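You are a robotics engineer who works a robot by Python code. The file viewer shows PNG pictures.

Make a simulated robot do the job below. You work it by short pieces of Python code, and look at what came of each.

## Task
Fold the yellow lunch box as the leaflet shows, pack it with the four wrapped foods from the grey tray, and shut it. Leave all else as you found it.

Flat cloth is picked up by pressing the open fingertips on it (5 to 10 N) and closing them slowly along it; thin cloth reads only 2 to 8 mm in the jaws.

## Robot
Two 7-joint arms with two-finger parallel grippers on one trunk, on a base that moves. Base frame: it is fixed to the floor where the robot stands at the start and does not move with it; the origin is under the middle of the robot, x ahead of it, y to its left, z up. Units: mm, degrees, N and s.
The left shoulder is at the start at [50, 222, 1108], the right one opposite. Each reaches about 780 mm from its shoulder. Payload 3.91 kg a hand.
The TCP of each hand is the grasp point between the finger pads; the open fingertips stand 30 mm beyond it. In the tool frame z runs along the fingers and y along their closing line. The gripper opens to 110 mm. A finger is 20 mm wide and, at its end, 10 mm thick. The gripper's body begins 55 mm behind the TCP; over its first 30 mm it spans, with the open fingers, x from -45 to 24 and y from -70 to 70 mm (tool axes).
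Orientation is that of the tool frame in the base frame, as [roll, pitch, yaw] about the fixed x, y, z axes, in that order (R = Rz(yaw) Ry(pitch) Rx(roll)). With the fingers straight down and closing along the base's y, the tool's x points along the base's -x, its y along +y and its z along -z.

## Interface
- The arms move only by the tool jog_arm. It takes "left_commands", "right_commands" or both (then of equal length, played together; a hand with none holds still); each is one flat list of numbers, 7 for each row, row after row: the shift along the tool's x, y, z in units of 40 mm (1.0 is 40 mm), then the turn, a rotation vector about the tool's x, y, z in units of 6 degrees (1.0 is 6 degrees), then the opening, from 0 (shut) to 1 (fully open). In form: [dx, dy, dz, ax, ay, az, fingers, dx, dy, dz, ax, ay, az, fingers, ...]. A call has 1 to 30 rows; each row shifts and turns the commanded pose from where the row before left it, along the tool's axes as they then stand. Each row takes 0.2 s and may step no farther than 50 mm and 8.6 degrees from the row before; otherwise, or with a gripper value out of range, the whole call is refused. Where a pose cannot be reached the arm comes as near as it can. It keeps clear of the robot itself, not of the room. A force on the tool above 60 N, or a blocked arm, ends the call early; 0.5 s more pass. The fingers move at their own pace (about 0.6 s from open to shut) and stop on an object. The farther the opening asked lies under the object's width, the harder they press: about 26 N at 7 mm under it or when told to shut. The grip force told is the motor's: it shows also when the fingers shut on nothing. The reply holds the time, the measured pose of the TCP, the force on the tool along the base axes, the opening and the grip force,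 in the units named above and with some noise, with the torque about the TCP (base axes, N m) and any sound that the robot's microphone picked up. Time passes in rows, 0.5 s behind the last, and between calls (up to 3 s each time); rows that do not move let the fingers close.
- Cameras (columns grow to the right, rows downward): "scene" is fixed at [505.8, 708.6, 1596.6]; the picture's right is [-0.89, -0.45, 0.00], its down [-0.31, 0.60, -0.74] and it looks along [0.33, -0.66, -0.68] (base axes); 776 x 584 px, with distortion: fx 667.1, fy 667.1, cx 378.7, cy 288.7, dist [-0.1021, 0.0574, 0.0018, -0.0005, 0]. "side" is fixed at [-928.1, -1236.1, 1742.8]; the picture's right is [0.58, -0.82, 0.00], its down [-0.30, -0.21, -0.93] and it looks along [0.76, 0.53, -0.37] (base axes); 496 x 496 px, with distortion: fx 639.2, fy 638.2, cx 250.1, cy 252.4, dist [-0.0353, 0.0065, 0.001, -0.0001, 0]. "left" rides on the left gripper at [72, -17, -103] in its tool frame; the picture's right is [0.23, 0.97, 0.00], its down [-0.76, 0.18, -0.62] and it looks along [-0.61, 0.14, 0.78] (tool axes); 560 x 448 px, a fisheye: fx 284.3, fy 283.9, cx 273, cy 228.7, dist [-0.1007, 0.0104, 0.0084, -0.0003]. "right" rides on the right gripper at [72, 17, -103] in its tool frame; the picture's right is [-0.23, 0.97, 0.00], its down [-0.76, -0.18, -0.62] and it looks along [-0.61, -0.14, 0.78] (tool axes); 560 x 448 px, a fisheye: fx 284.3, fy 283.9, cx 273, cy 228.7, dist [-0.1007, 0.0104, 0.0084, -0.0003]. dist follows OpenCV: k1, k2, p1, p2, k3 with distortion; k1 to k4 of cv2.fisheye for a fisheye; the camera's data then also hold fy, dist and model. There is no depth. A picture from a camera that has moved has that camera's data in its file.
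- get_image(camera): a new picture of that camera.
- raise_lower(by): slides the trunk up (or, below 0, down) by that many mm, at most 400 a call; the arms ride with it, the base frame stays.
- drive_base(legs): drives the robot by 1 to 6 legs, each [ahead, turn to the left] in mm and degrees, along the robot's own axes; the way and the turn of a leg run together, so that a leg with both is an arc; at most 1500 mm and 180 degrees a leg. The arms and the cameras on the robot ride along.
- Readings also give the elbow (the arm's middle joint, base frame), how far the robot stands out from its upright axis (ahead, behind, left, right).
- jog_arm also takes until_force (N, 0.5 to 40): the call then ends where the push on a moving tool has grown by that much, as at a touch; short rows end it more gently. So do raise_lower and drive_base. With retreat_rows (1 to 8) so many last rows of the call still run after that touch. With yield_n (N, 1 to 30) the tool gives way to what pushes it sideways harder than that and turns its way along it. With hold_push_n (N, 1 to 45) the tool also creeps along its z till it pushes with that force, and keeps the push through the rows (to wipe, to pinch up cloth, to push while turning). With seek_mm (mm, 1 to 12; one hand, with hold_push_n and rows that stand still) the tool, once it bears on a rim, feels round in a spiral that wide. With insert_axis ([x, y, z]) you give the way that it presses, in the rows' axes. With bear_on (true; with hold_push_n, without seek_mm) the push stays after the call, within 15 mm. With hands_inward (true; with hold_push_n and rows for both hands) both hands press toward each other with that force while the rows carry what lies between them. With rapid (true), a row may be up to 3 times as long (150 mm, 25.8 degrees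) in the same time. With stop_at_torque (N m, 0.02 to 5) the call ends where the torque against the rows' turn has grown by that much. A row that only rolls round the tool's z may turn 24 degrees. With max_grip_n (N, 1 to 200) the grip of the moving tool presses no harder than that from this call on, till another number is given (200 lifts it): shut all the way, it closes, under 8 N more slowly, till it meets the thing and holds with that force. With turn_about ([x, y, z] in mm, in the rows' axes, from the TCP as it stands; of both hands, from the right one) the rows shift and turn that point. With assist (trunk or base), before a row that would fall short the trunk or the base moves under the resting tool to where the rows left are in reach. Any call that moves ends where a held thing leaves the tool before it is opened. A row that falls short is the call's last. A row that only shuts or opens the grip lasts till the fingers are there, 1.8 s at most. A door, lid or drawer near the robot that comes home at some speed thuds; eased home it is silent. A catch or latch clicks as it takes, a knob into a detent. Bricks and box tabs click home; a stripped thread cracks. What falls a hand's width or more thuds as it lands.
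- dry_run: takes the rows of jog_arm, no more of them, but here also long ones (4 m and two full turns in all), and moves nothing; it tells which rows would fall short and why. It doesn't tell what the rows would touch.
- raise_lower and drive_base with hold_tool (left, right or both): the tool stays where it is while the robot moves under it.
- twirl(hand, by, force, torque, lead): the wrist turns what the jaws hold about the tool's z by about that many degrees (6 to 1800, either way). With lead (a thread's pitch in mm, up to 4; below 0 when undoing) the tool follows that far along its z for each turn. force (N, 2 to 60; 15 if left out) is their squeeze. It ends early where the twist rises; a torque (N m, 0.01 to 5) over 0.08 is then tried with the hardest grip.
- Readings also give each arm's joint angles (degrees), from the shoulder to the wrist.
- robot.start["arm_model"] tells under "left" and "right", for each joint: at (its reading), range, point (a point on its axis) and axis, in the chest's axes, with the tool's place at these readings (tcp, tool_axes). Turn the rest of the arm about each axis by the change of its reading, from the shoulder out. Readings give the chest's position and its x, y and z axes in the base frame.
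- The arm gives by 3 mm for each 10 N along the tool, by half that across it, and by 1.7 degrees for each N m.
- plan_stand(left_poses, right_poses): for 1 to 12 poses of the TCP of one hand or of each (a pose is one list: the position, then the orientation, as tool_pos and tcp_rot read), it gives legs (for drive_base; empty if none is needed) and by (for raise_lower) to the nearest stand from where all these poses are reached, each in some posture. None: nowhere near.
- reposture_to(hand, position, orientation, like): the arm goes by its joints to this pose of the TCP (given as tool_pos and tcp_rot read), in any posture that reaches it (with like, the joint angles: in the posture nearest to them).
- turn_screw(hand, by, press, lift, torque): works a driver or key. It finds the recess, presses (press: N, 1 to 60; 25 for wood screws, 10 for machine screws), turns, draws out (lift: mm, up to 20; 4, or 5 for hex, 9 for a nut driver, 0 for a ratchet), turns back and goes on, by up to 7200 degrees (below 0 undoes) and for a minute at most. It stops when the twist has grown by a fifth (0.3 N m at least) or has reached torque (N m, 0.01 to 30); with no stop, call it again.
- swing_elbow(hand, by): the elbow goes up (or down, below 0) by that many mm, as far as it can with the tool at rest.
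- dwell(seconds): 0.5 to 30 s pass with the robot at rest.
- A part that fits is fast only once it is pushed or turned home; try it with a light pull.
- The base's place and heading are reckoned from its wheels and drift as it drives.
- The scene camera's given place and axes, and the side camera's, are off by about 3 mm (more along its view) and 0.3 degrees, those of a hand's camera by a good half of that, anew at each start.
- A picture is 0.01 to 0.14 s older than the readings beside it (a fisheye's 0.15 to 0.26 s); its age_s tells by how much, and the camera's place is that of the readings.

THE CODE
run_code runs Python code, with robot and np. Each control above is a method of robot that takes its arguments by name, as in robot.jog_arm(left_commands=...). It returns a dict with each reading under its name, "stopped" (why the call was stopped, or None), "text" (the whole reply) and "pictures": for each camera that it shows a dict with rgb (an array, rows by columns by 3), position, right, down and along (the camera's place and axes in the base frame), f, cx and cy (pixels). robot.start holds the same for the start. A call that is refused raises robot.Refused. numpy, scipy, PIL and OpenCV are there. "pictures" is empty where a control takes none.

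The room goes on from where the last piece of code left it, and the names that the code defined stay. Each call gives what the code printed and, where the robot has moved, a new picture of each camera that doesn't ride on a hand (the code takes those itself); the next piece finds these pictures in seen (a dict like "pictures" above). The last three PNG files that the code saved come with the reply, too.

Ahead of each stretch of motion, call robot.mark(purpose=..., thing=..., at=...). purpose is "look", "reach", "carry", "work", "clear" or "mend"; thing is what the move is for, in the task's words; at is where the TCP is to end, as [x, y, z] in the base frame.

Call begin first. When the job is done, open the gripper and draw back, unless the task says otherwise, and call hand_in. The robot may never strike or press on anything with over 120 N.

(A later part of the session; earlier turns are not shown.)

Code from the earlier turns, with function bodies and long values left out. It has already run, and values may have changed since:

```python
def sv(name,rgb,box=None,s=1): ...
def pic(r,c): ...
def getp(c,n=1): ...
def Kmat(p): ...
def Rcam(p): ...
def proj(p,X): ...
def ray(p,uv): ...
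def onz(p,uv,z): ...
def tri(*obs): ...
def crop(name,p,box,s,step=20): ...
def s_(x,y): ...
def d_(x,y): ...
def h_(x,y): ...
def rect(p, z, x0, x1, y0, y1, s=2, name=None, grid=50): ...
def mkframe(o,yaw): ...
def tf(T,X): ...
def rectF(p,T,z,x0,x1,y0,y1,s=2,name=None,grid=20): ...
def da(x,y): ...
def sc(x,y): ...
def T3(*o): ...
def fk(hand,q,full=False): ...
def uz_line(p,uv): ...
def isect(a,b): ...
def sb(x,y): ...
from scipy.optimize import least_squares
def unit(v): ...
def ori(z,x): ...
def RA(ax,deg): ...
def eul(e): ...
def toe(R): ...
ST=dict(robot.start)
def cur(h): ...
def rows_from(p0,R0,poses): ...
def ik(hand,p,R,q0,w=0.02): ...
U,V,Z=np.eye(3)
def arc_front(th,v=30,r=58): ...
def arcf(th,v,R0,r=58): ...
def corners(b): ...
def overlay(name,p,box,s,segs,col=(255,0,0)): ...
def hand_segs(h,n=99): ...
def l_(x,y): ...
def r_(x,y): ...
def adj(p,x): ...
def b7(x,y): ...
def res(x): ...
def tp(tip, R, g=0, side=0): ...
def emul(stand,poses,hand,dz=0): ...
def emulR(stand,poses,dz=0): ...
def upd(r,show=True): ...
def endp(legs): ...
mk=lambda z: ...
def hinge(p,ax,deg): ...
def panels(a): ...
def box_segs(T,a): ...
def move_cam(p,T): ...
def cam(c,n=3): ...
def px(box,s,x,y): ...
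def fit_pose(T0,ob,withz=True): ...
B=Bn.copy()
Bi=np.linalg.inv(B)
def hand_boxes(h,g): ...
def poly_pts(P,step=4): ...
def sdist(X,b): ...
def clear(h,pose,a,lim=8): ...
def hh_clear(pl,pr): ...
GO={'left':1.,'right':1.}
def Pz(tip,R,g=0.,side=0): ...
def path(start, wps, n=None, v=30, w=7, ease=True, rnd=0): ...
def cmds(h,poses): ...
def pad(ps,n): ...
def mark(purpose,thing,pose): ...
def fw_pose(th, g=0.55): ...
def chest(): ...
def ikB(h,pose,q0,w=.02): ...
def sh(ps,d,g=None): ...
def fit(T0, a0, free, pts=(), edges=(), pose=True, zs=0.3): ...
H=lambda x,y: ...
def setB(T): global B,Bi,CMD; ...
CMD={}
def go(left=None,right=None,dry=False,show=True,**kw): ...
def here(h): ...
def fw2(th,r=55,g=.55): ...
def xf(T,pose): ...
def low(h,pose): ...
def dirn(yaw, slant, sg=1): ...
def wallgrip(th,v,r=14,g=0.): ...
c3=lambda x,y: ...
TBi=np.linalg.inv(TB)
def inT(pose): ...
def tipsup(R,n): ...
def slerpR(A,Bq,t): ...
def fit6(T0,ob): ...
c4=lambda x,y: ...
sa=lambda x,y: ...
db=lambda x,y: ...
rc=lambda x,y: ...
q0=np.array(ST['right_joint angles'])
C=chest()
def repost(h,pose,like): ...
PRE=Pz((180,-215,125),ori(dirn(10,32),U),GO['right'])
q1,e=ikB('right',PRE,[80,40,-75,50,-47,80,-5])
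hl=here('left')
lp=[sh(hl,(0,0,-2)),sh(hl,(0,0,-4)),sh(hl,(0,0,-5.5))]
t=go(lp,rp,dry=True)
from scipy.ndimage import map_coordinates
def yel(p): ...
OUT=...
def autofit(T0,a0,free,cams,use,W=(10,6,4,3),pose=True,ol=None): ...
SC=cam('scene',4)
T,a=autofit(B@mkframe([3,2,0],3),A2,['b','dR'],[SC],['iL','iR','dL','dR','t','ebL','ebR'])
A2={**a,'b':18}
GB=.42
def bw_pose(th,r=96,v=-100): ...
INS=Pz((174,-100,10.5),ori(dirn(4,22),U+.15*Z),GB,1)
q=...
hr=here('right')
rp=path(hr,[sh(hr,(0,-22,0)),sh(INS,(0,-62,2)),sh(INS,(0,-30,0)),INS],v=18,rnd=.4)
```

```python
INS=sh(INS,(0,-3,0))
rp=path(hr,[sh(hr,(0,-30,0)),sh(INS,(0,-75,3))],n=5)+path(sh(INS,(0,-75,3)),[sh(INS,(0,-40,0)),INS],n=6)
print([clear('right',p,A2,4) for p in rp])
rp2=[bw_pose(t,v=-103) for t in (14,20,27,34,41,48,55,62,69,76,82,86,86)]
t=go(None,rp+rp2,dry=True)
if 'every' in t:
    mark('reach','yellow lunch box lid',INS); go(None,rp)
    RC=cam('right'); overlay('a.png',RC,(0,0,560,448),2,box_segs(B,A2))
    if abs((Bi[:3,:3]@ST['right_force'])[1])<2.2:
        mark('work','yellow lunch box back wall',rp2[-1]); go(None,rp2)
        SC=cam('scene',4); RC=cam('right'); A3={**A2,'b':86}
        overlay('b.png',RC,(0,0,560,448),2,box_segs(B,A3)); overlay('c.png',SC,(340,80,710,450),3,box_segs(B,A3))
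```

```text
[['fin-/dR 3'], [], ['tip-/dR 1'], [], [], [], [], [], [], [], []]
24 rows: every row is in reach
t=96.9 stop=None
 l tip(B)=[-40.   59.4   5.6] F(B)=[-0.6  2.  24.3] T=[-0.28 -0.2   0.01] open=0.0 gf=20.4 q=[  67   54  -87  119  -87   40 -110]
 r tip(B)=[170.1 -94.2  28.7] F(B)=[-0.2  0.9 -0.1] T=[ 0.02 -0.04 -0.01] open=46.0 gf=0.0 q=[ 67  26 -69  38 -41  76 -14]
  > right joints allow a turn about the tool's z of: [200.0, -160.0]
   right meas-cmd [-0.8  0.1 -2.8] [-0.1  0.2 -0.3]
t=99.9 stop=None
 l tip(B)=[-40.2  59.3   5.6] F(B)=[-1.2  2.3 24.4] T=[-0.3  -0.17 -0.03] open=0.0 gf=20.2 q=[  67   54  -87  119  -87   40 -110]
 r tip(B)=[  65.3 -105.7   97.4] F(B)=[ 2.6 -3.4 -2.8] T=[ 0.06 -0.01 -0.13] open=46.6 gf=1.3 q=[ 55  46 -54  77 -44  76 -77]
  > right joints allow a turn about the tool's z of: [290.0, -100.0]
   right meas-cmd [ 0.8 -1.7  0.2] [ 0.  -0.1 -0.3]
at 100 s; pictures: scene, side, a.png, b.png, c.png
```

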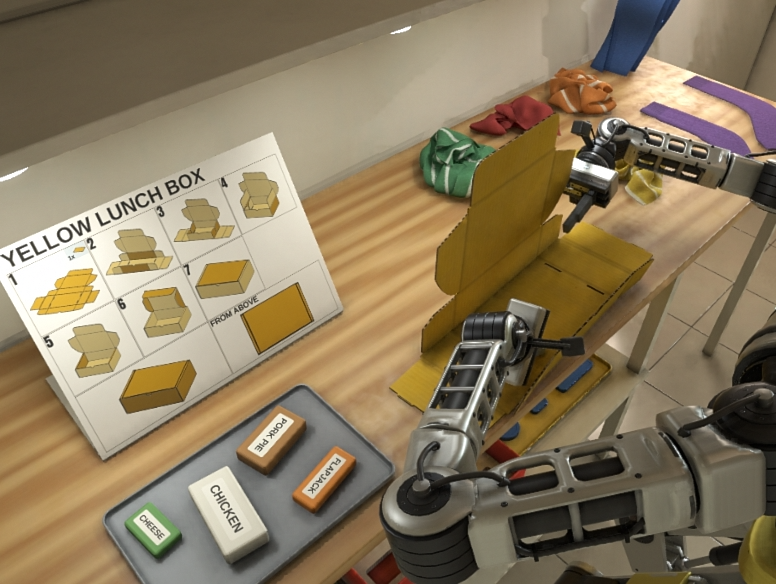

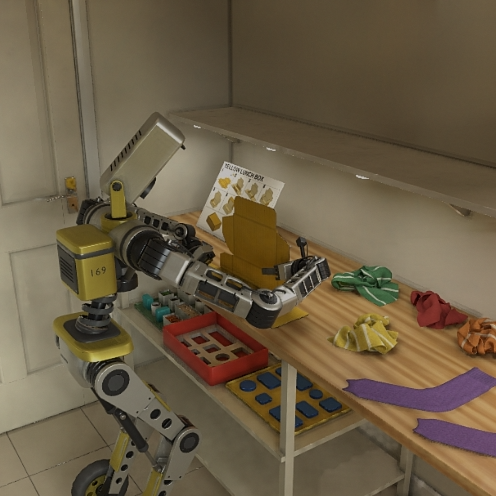

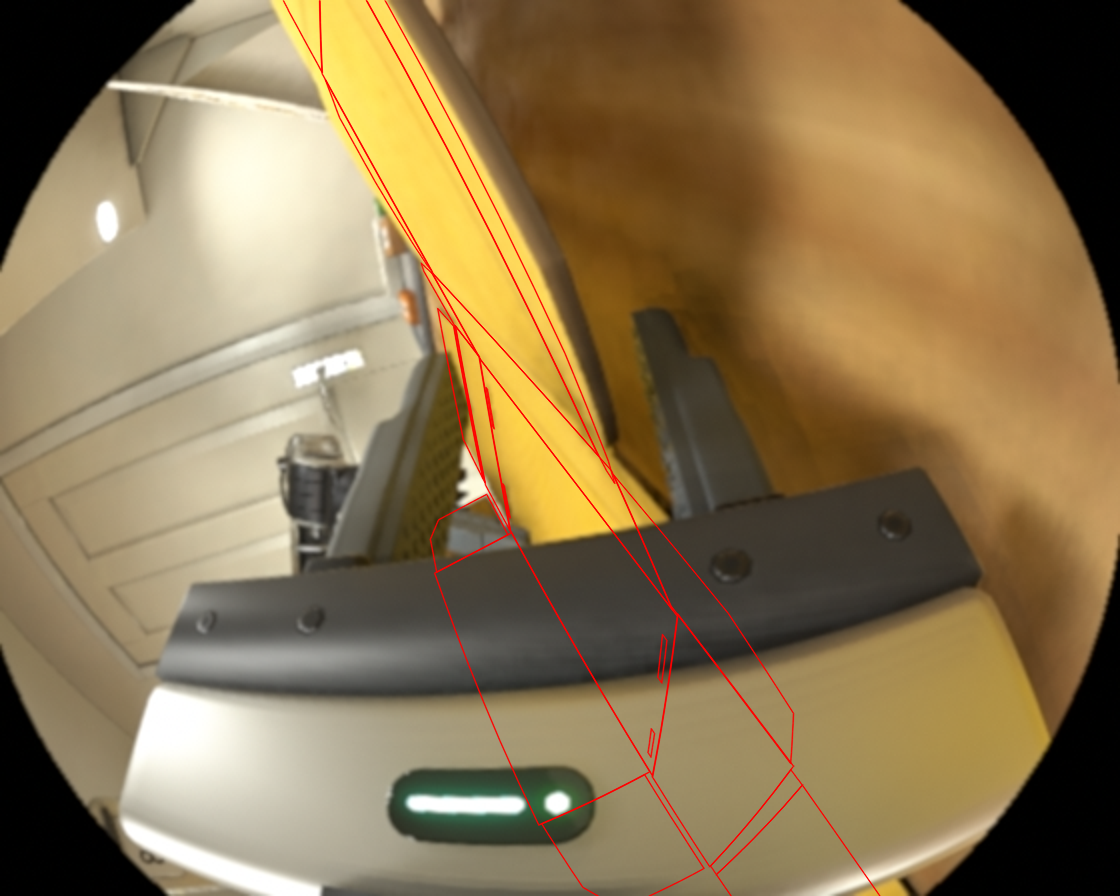

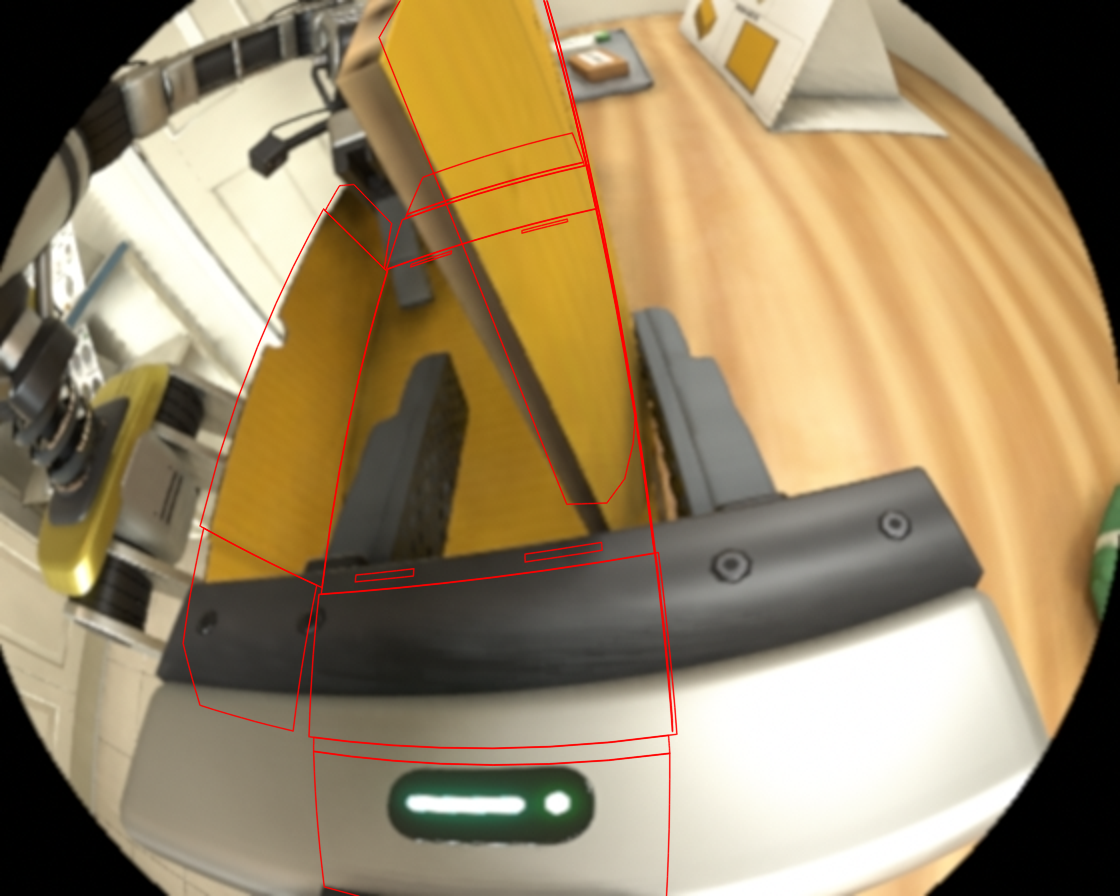

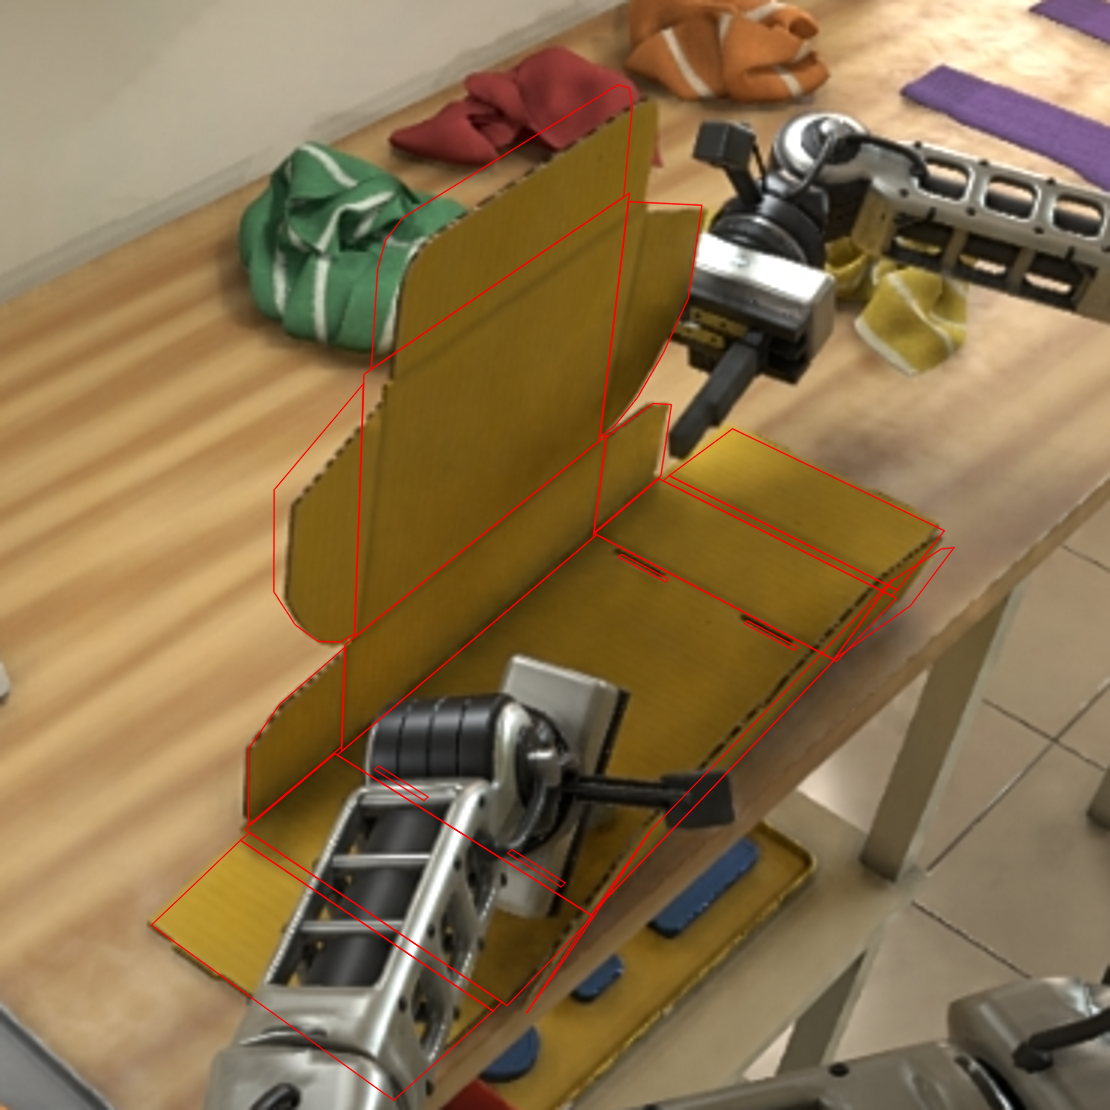

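```python
GB=.5
rp=[bw_pose(t,r=95,v=-105) for t in (90,96,103,110,116,121,124,124)]
t=go(None,rp,dry=True)
if 'every' in t:
    mark('work','yellow lunch box back wall',rp[-1]); go(None,rp)
    SC=cam('scene',4); RC=cam('right'); LC=cam('left'); A3={**A2,'b':122,'lid':5}
    overlay('a.png',LC,(0,0,560,448),2,box_segs(B,A3)); overlay('b.png',RC,(0,0,560,448),2,box_segs(B,A3)); overlay('c.png',SC,(340,80,710,450),3,box_segs(B,A3))
```

```text
8 rows: every row is in reach
t=101.7 stop=None
 l tip(B)=[-40.1  59.3   5.6] F(B)=[-1.5  2.  24. ] T=[-0.28 -0.19 -0.01] open=0.0 gf=20.4 q=[  67   54  -87  119  -87   40 -110]
 r tip(B)=[   4.1 -113.5   68.5] F(B)=[ 2.8 -5.8  0.2] T=[ 0.24 -0.02 -0.15] open=55.4 gf=1.6 q=[  44   56  -48   96  -51   67 -103]
  > right joints allow a turn about the tool's z of: [320.0, -80.0]
   right meas-cmd [ 0.6 -2.6 -0.2] [ 0.7 -0.3 -0.2]
at 102 s; pictures: scene, side, a.png, b.png, c.png
```

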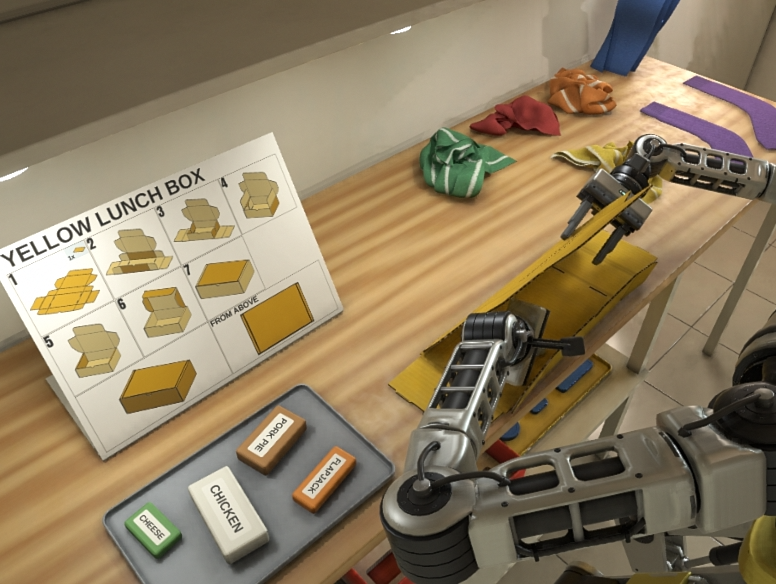

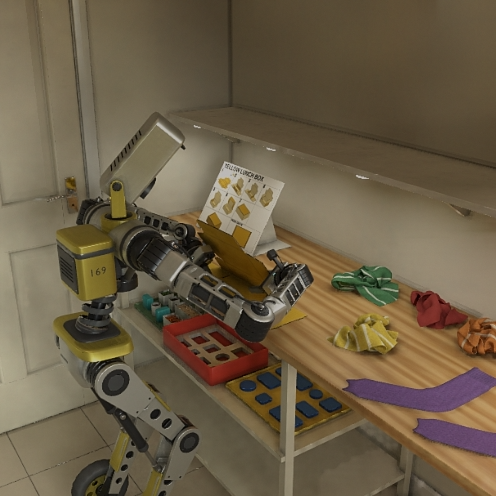

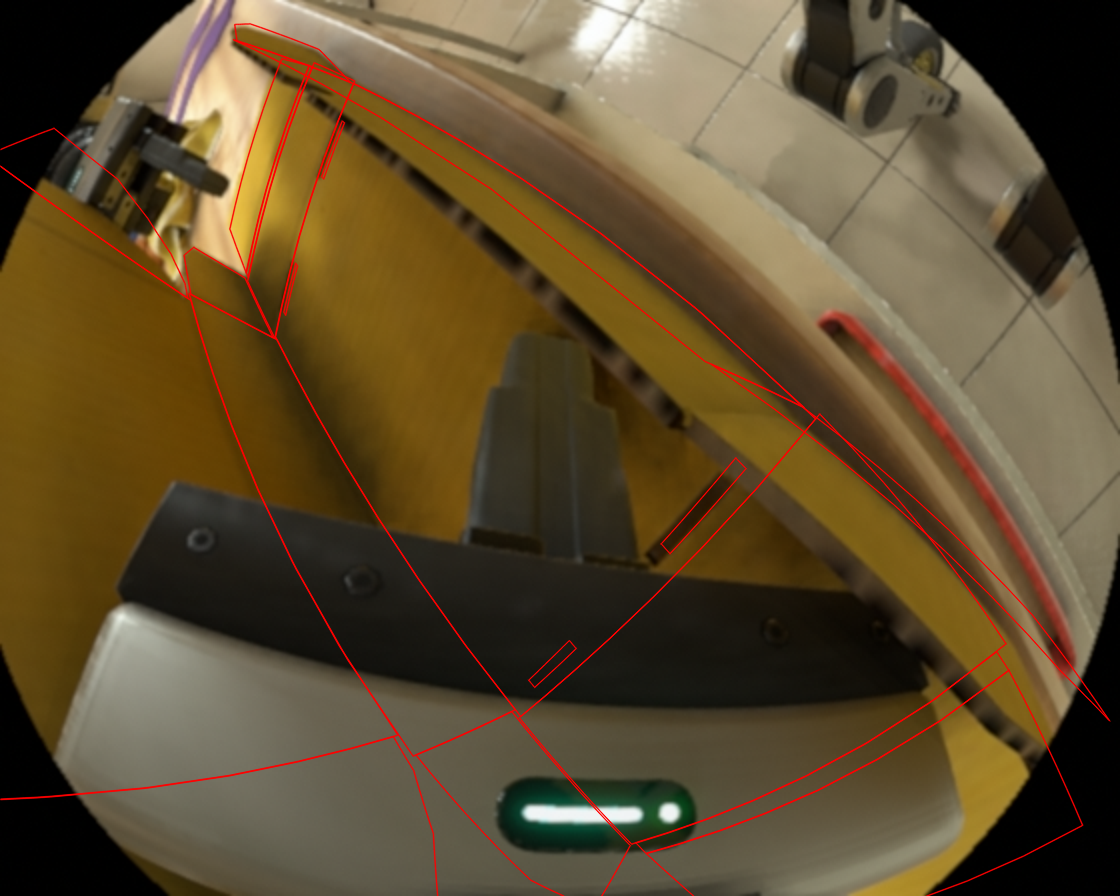

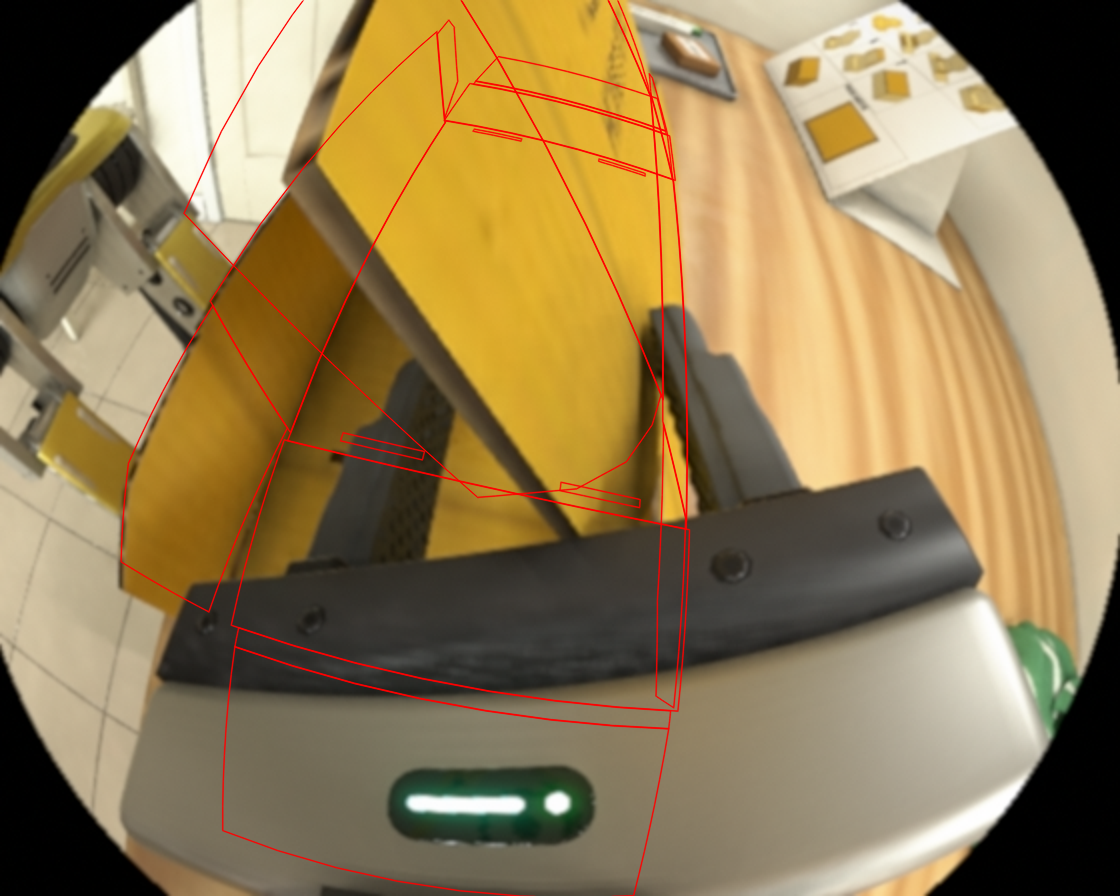

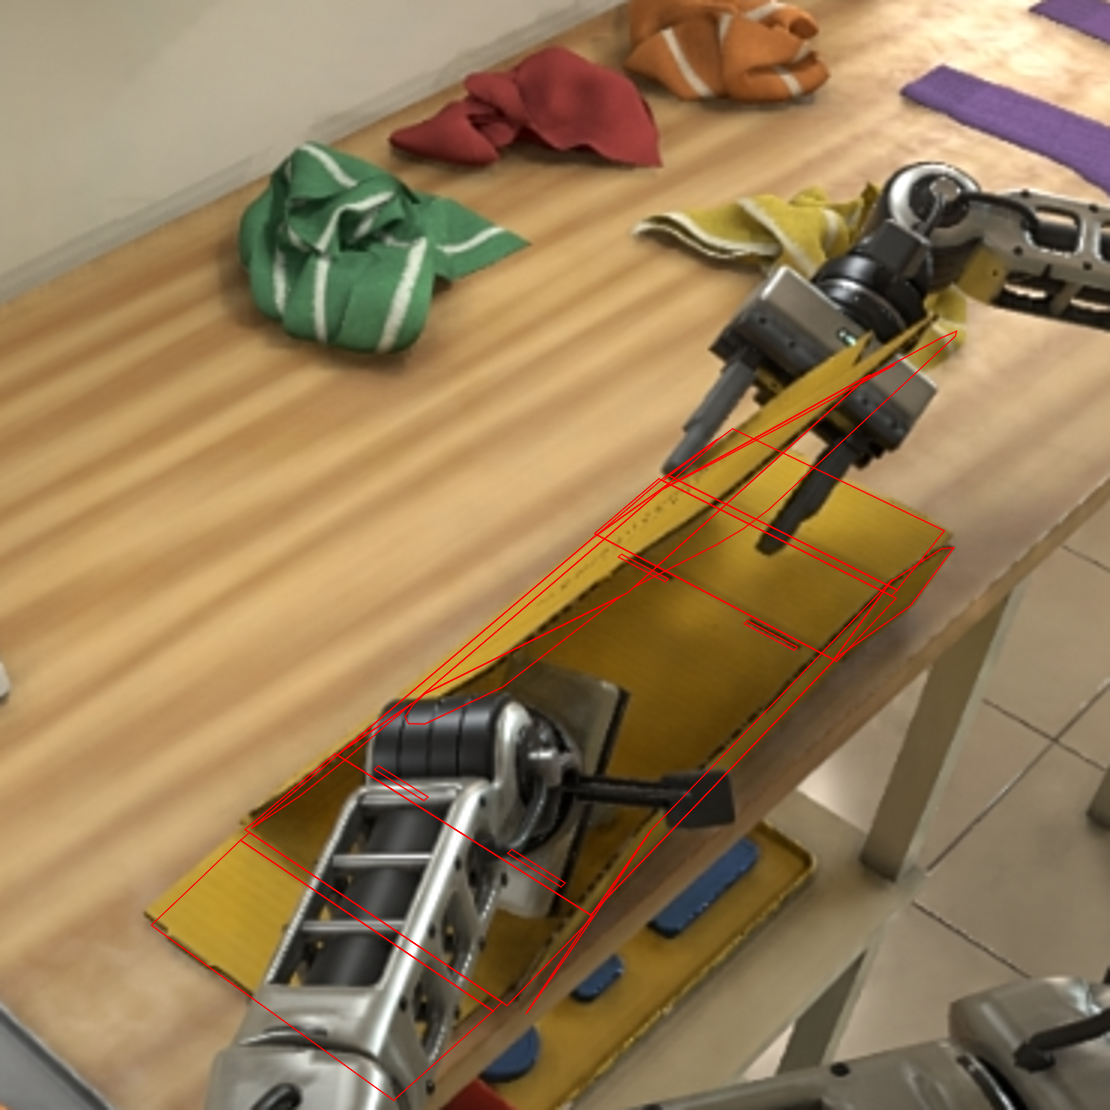

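```python
def bw2(th,r=93,v=-106,sg=20,g=.5):
    t=np.radians(th); w=np.array([np.cos(t),0,np.sin(t)]); n=np.array([-np.sin(t),0,np.cos(t)])
    tr=np.radians(np.interp(th,[0,110,145],[0,110,128])); wr=np.array([np.cos(tr),0,np.sin(tr)])
    d=V*np.cos(np.radians(sg))+n*np.sin(np.radians(sg))-.06*w
    R=ori(d,wr); return Pz(np.array([78.5,v,0])+w*r-n*(2+10*abs(R[:,0]@n)),R,g,1)
rp=[bw2(125,95,-107,14),bw2(128,94,-108,16),bw2(133,93,-108,18),bw2(138,93,-108,20),bw2(141,93,-108,20),bw2(141,93,-108,20)]
for p,th in zip(rp,(125,128,133,138,141)): print(ikB('right',p,ST['right_joint angles'])[0].round(),round(low('right',p)),clear('right',p,{**A2,'b':th-3,'lid':3,'dR':8},7))
t=go(None,rp,dry=True)
if 'every' in t:
    mark('work','yellow lunch box back wall',rp[-1]); go(None,rp)
    SC=cam('scene',4); RC=cam('right'); LC=cam('left'); A3={**A2,'b':138,'lid':0}
    overlay('a.png',LC,(0,0,560,448),2,box_segs(B,A3)); overlay('b.png',RC,(0,0,560,448),2,box_segs(B,A3)); overlay('c.png',SC,(340,80,710,450),3,box_segs(B,A3))
```

```text
[  41.   48.  -45.   82.  -41.   81. -116.] 36 ['tip+/lid -1', 'tip+/dR -0', 'fin+/dR 7']
[  42.   48.  -46.   82.  -43.   82. -117.] 34 ['tip+/lid -1', 'tip+/dR -1']
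[  42.   49.  -46.   84.  -44.   81. -119.] 29 ['tip+/lid -0', 'tip+/dR -0']
[  41.   50.  -47.   86.  -46.   80. -121.] 22 ['tip+/lid -0', 'tip+/dR -0']
[  40.   51.  -46.   87.  -47.   79. -123.] 18 ['tip+/lid -0', 'tip+/dR -0']
6 rows: every row is in reach
Traceback (most recent call last):
  File "code57", line 11, in <module>
    mark('work','yellow lunch box back wall',rp[-1]); go(None,rp)
                                                      ~~^^^^^^^^^
  File "code26", line 8, in go
    r=upd(robot.jog_arm(**a,**kw),show)
          ~~~~~~~~~~~~~^^^^^^^^^^
Refused: row 1 steps farther than a row can; nothing moved
at 102 s; pictures: scene, side
```

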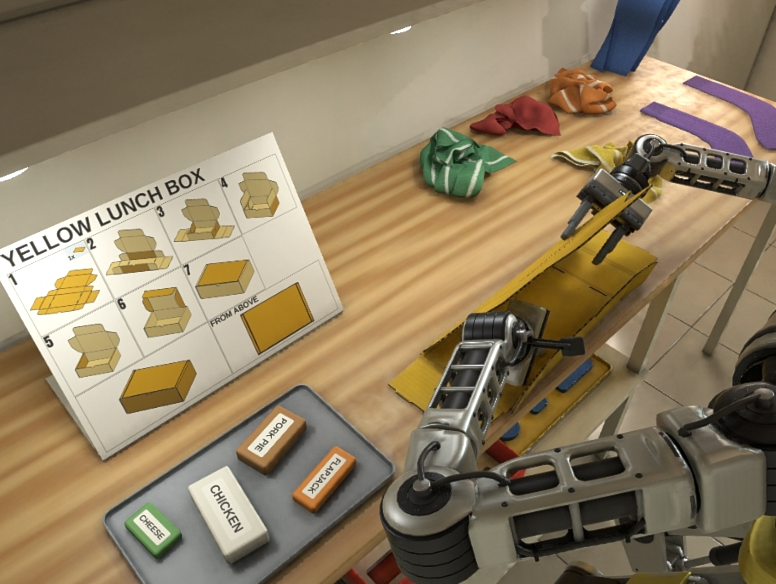

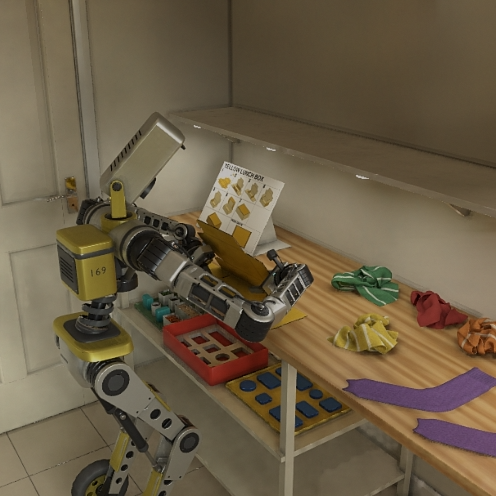

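```python
rp=path(here('right'),[bw2(128,94,-108,16)],n=4,ease=False)+[bw2(133,93,-108,18),bw2(138,93,-108,20),bw2(141,93,-108,20),bw2(141,93,-108,20)]
t=go(None,rp,dry=True)
if 'every' in t:
    mark('work','yellow lunch box back wall',rp[-1]); go(None,rp)
    SC=cam('scene',4); RC=cam('right'); LC=cam('left'); A3={**A2,'b':138,'lid':0}
    overlay('a.png',LC,(0,0,560,448),2,box_segs(B,A3)); overlay('b.png',RC,(0,0,560,448),2,box_segs(B,A3)); overlay('c.png',SC,(340,80,710,450),3,box_segs(B,A3))
```

```text
8 rows: every row is in reach
t=103.4 stop=None
 l tip(B)=[-40.2  59.3   5.6] F(B)=[-1.7  2.1 23.5] T=[-0.53 -0.65  0.19] open=0.0 gf=19.9 q=[  67   54  -87  119  -88   39 -110]
 r tip(B)=[  -8.  -116.8   56.5] F(B)=[ 7.2 -2.  12. ] T=[ 0.5  -0.03 -0.31] open=56.8 gf=5.5 q=[  41   51  -47   87  -45   78 -123]
  > right joints allow a turn about the tool's z of: [330.0, -60.0]
   right meas-cmd [ 3.9 -0.3  9.5] [ 1.3 -0.3 -0.7]
at 103 s; pictures: scene, side, a.png, b.png, c.png
```

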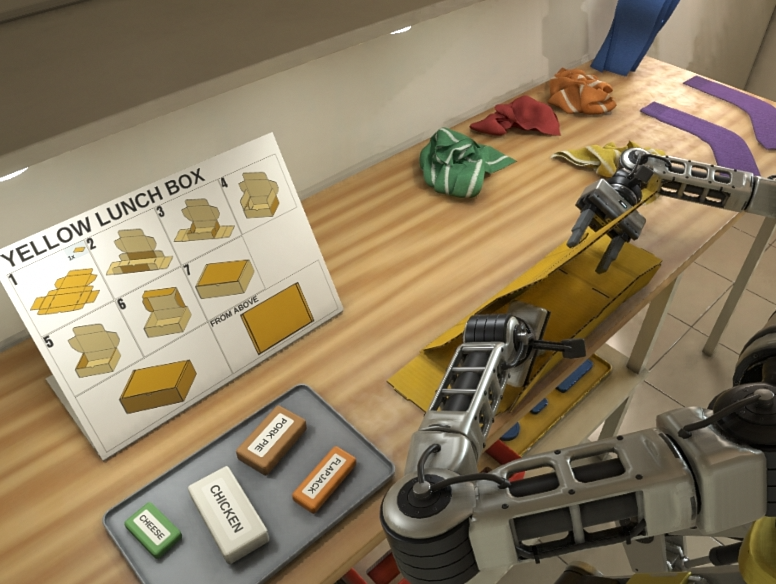

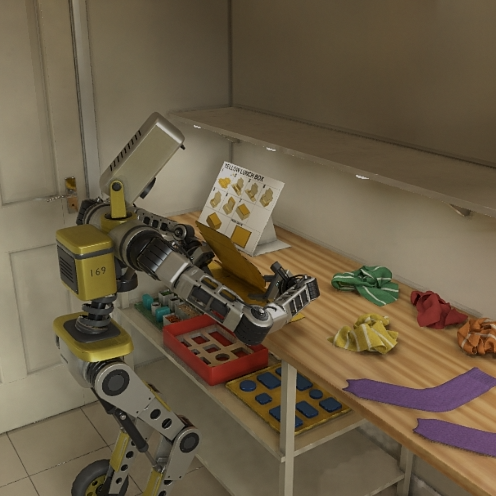

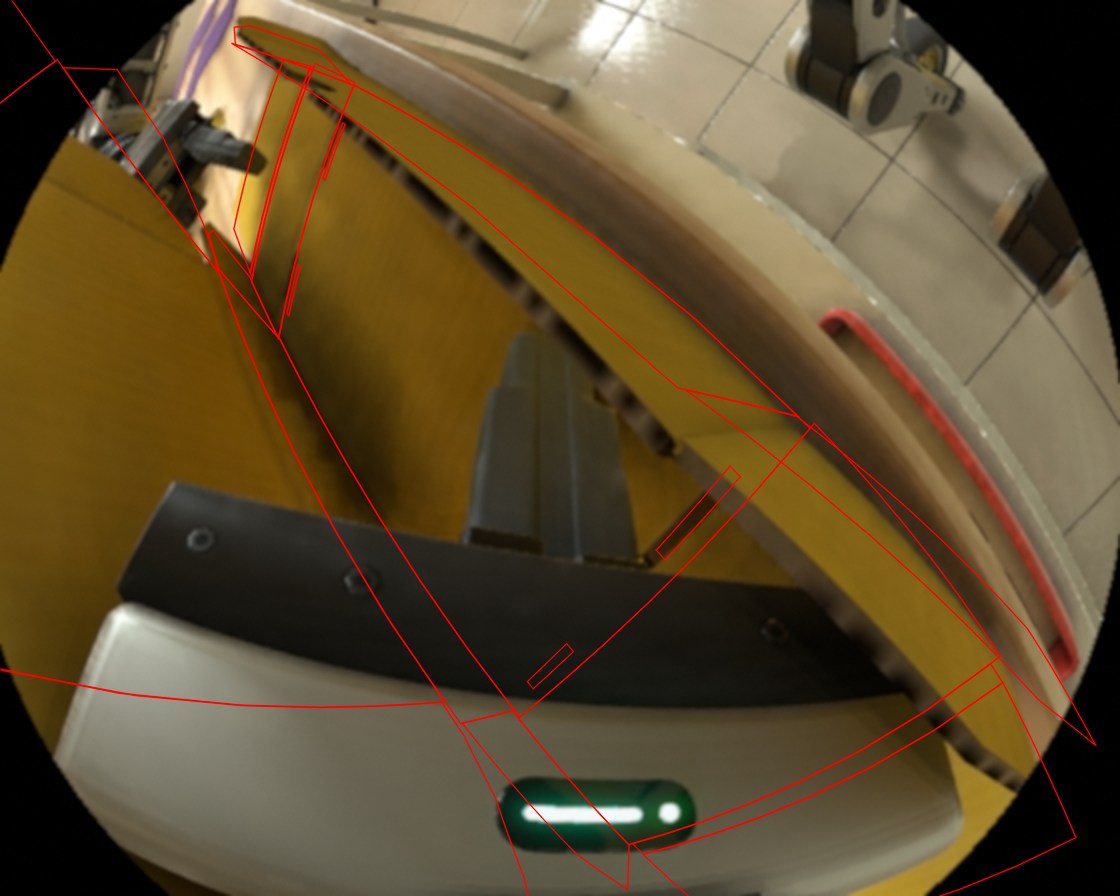

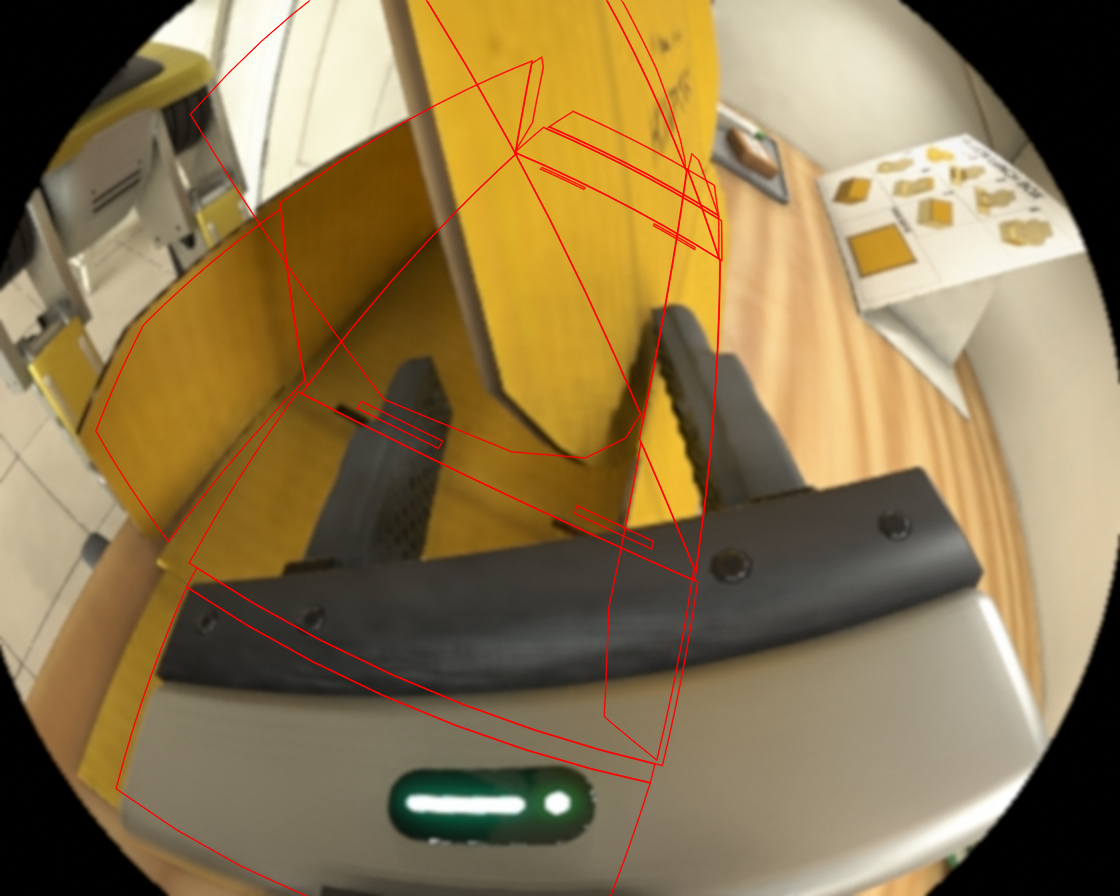

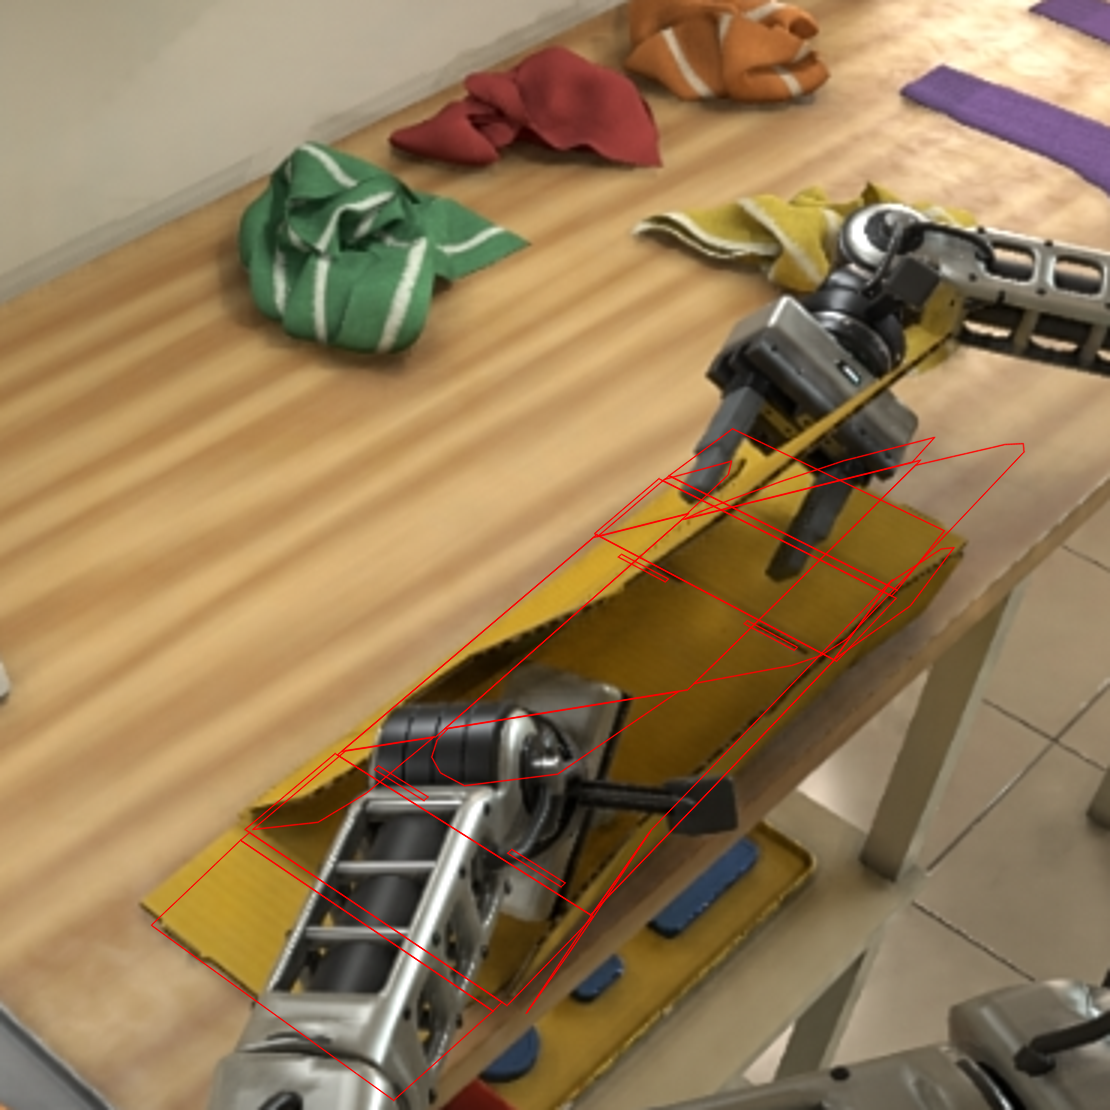

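```python
r=robot.dwell(seconds=4); print(Bi[:3,:3]@r['right_mean force'])
def bw3(th,g): return bw2(th,95,-108,np.interp(th,[60,90,140],[-4,4,20]),g)
rp=[bw3(t,.5) for t in (136,129,122,115,108,101,94,88)]+[sh(bw3(t,.5),(0,0,0),g) for t,g in((83,.6),(80,.7),(80,.7))]
t=go(None,rp,dry=True)
if 'every' in t:
    mark('work','yellow lunch box back wall',rp[-1]); go(None,rp)
    SC=cam('scene',4); RC=cam('right'); LC=cam('left'); A3={**A2,'b':78,'lid':-5}
    T,a=autofit(B@mkframe([-2,-1,0],-1.5),A3,['b','lid','dL'],[SC],['iL','iR','dL','t','ebL','ebR'])
    overlay('a.png',LC,(0,0,560,448),2,box_segs(T,a)); overlay('b.png',RC,(0,0,560,448),2,box_segs(T,a)); overlay('c.png',SC,(340,80,710,450),3,box_segs(T,a))
```

```text
[ 6.34 -1.72 11.72]
11 rows: every row is in reach
t=109.6 stop=None
 l tip(B)=[-40.7  58.1   4.4] F(B)=[-0.8  1.3 22.9] T=[-0.3  -0.17  0.02] open=0.0 gf=19.9 q=[  67   54  -87  119  -87   40 -110]
 r tip(B)=[  69.2 -108.8   98.4] F(B)=[ 0.3 -1.6  0.3] T=[-0.08 -0.01  0.02] open=76.6 gf=0.2 q=[ 49  43 -51  70 -32  77 -81]
  > right joints allow a turn about the tool's z of: [290.0, -100.0]
   right meas-cmd [-0.6 -0.2  0.3] [0.1 0.1 0.1]
Traceback (most recent call last):
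  File "code59", line 9, in <module>
    T,a=autofit(B@mkframe([-2,-1,0],-1.5),A3,['b','lid','dL'],[SC],['iL','iR','dL','t','ebL','ebR'])
        ~~~~~~~^^^^^^^^^^^^^^^^^^^^^^^^^^^^^^^^^^^^^^^^^^^^^^^^^^^^^^^^^^^^^^^^^^^^^^^^^^^^^^^^^^^^^
  File "code53", line 9, in autofit
    T,a=T0,dict(a0); Ys=[yel(p) for p in cams]; x=np.r_[0,0,0,[a0[k] for k in free]].astype(float)
                                                               ~~^^^
KeyError: 'dL'
at 110 s; pictures: scene, side
```

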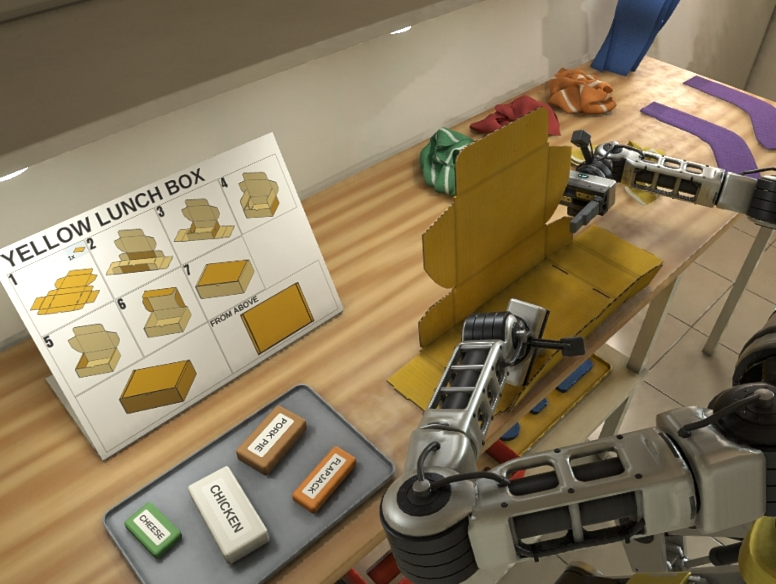

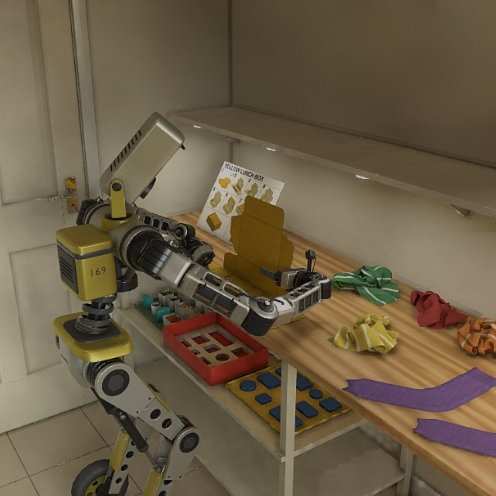

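```python
for k in 'f b lid t dL dR efL efR ebL ebR sL sR iL iR'.split(): A3.setdefault(k,0)
A3['dL']=-8
T,a=autofit(B@mkframe([-2,-1,0],-1.5),A3,['b','lid','dL'],[SC],['iL','iR','dL','t','ebL','ebR'])
overlay('a.png',LC,(0,0,560,448),2,box_segs(T,a)); overlay('b.png',RC,(0,0,560,448),2,box_segs(T,a)); overlay('c.png',SC,(340,80,710,450),3,box_segs(T,a))
```

```text
n 158 med 0.43 dpose [-1.73 -0.61 -1.82] {'b': 82.1, 'lid': 1.4, 'dL': -4.2}
at 110 s; pictures: a.png, b.png, c.png
```

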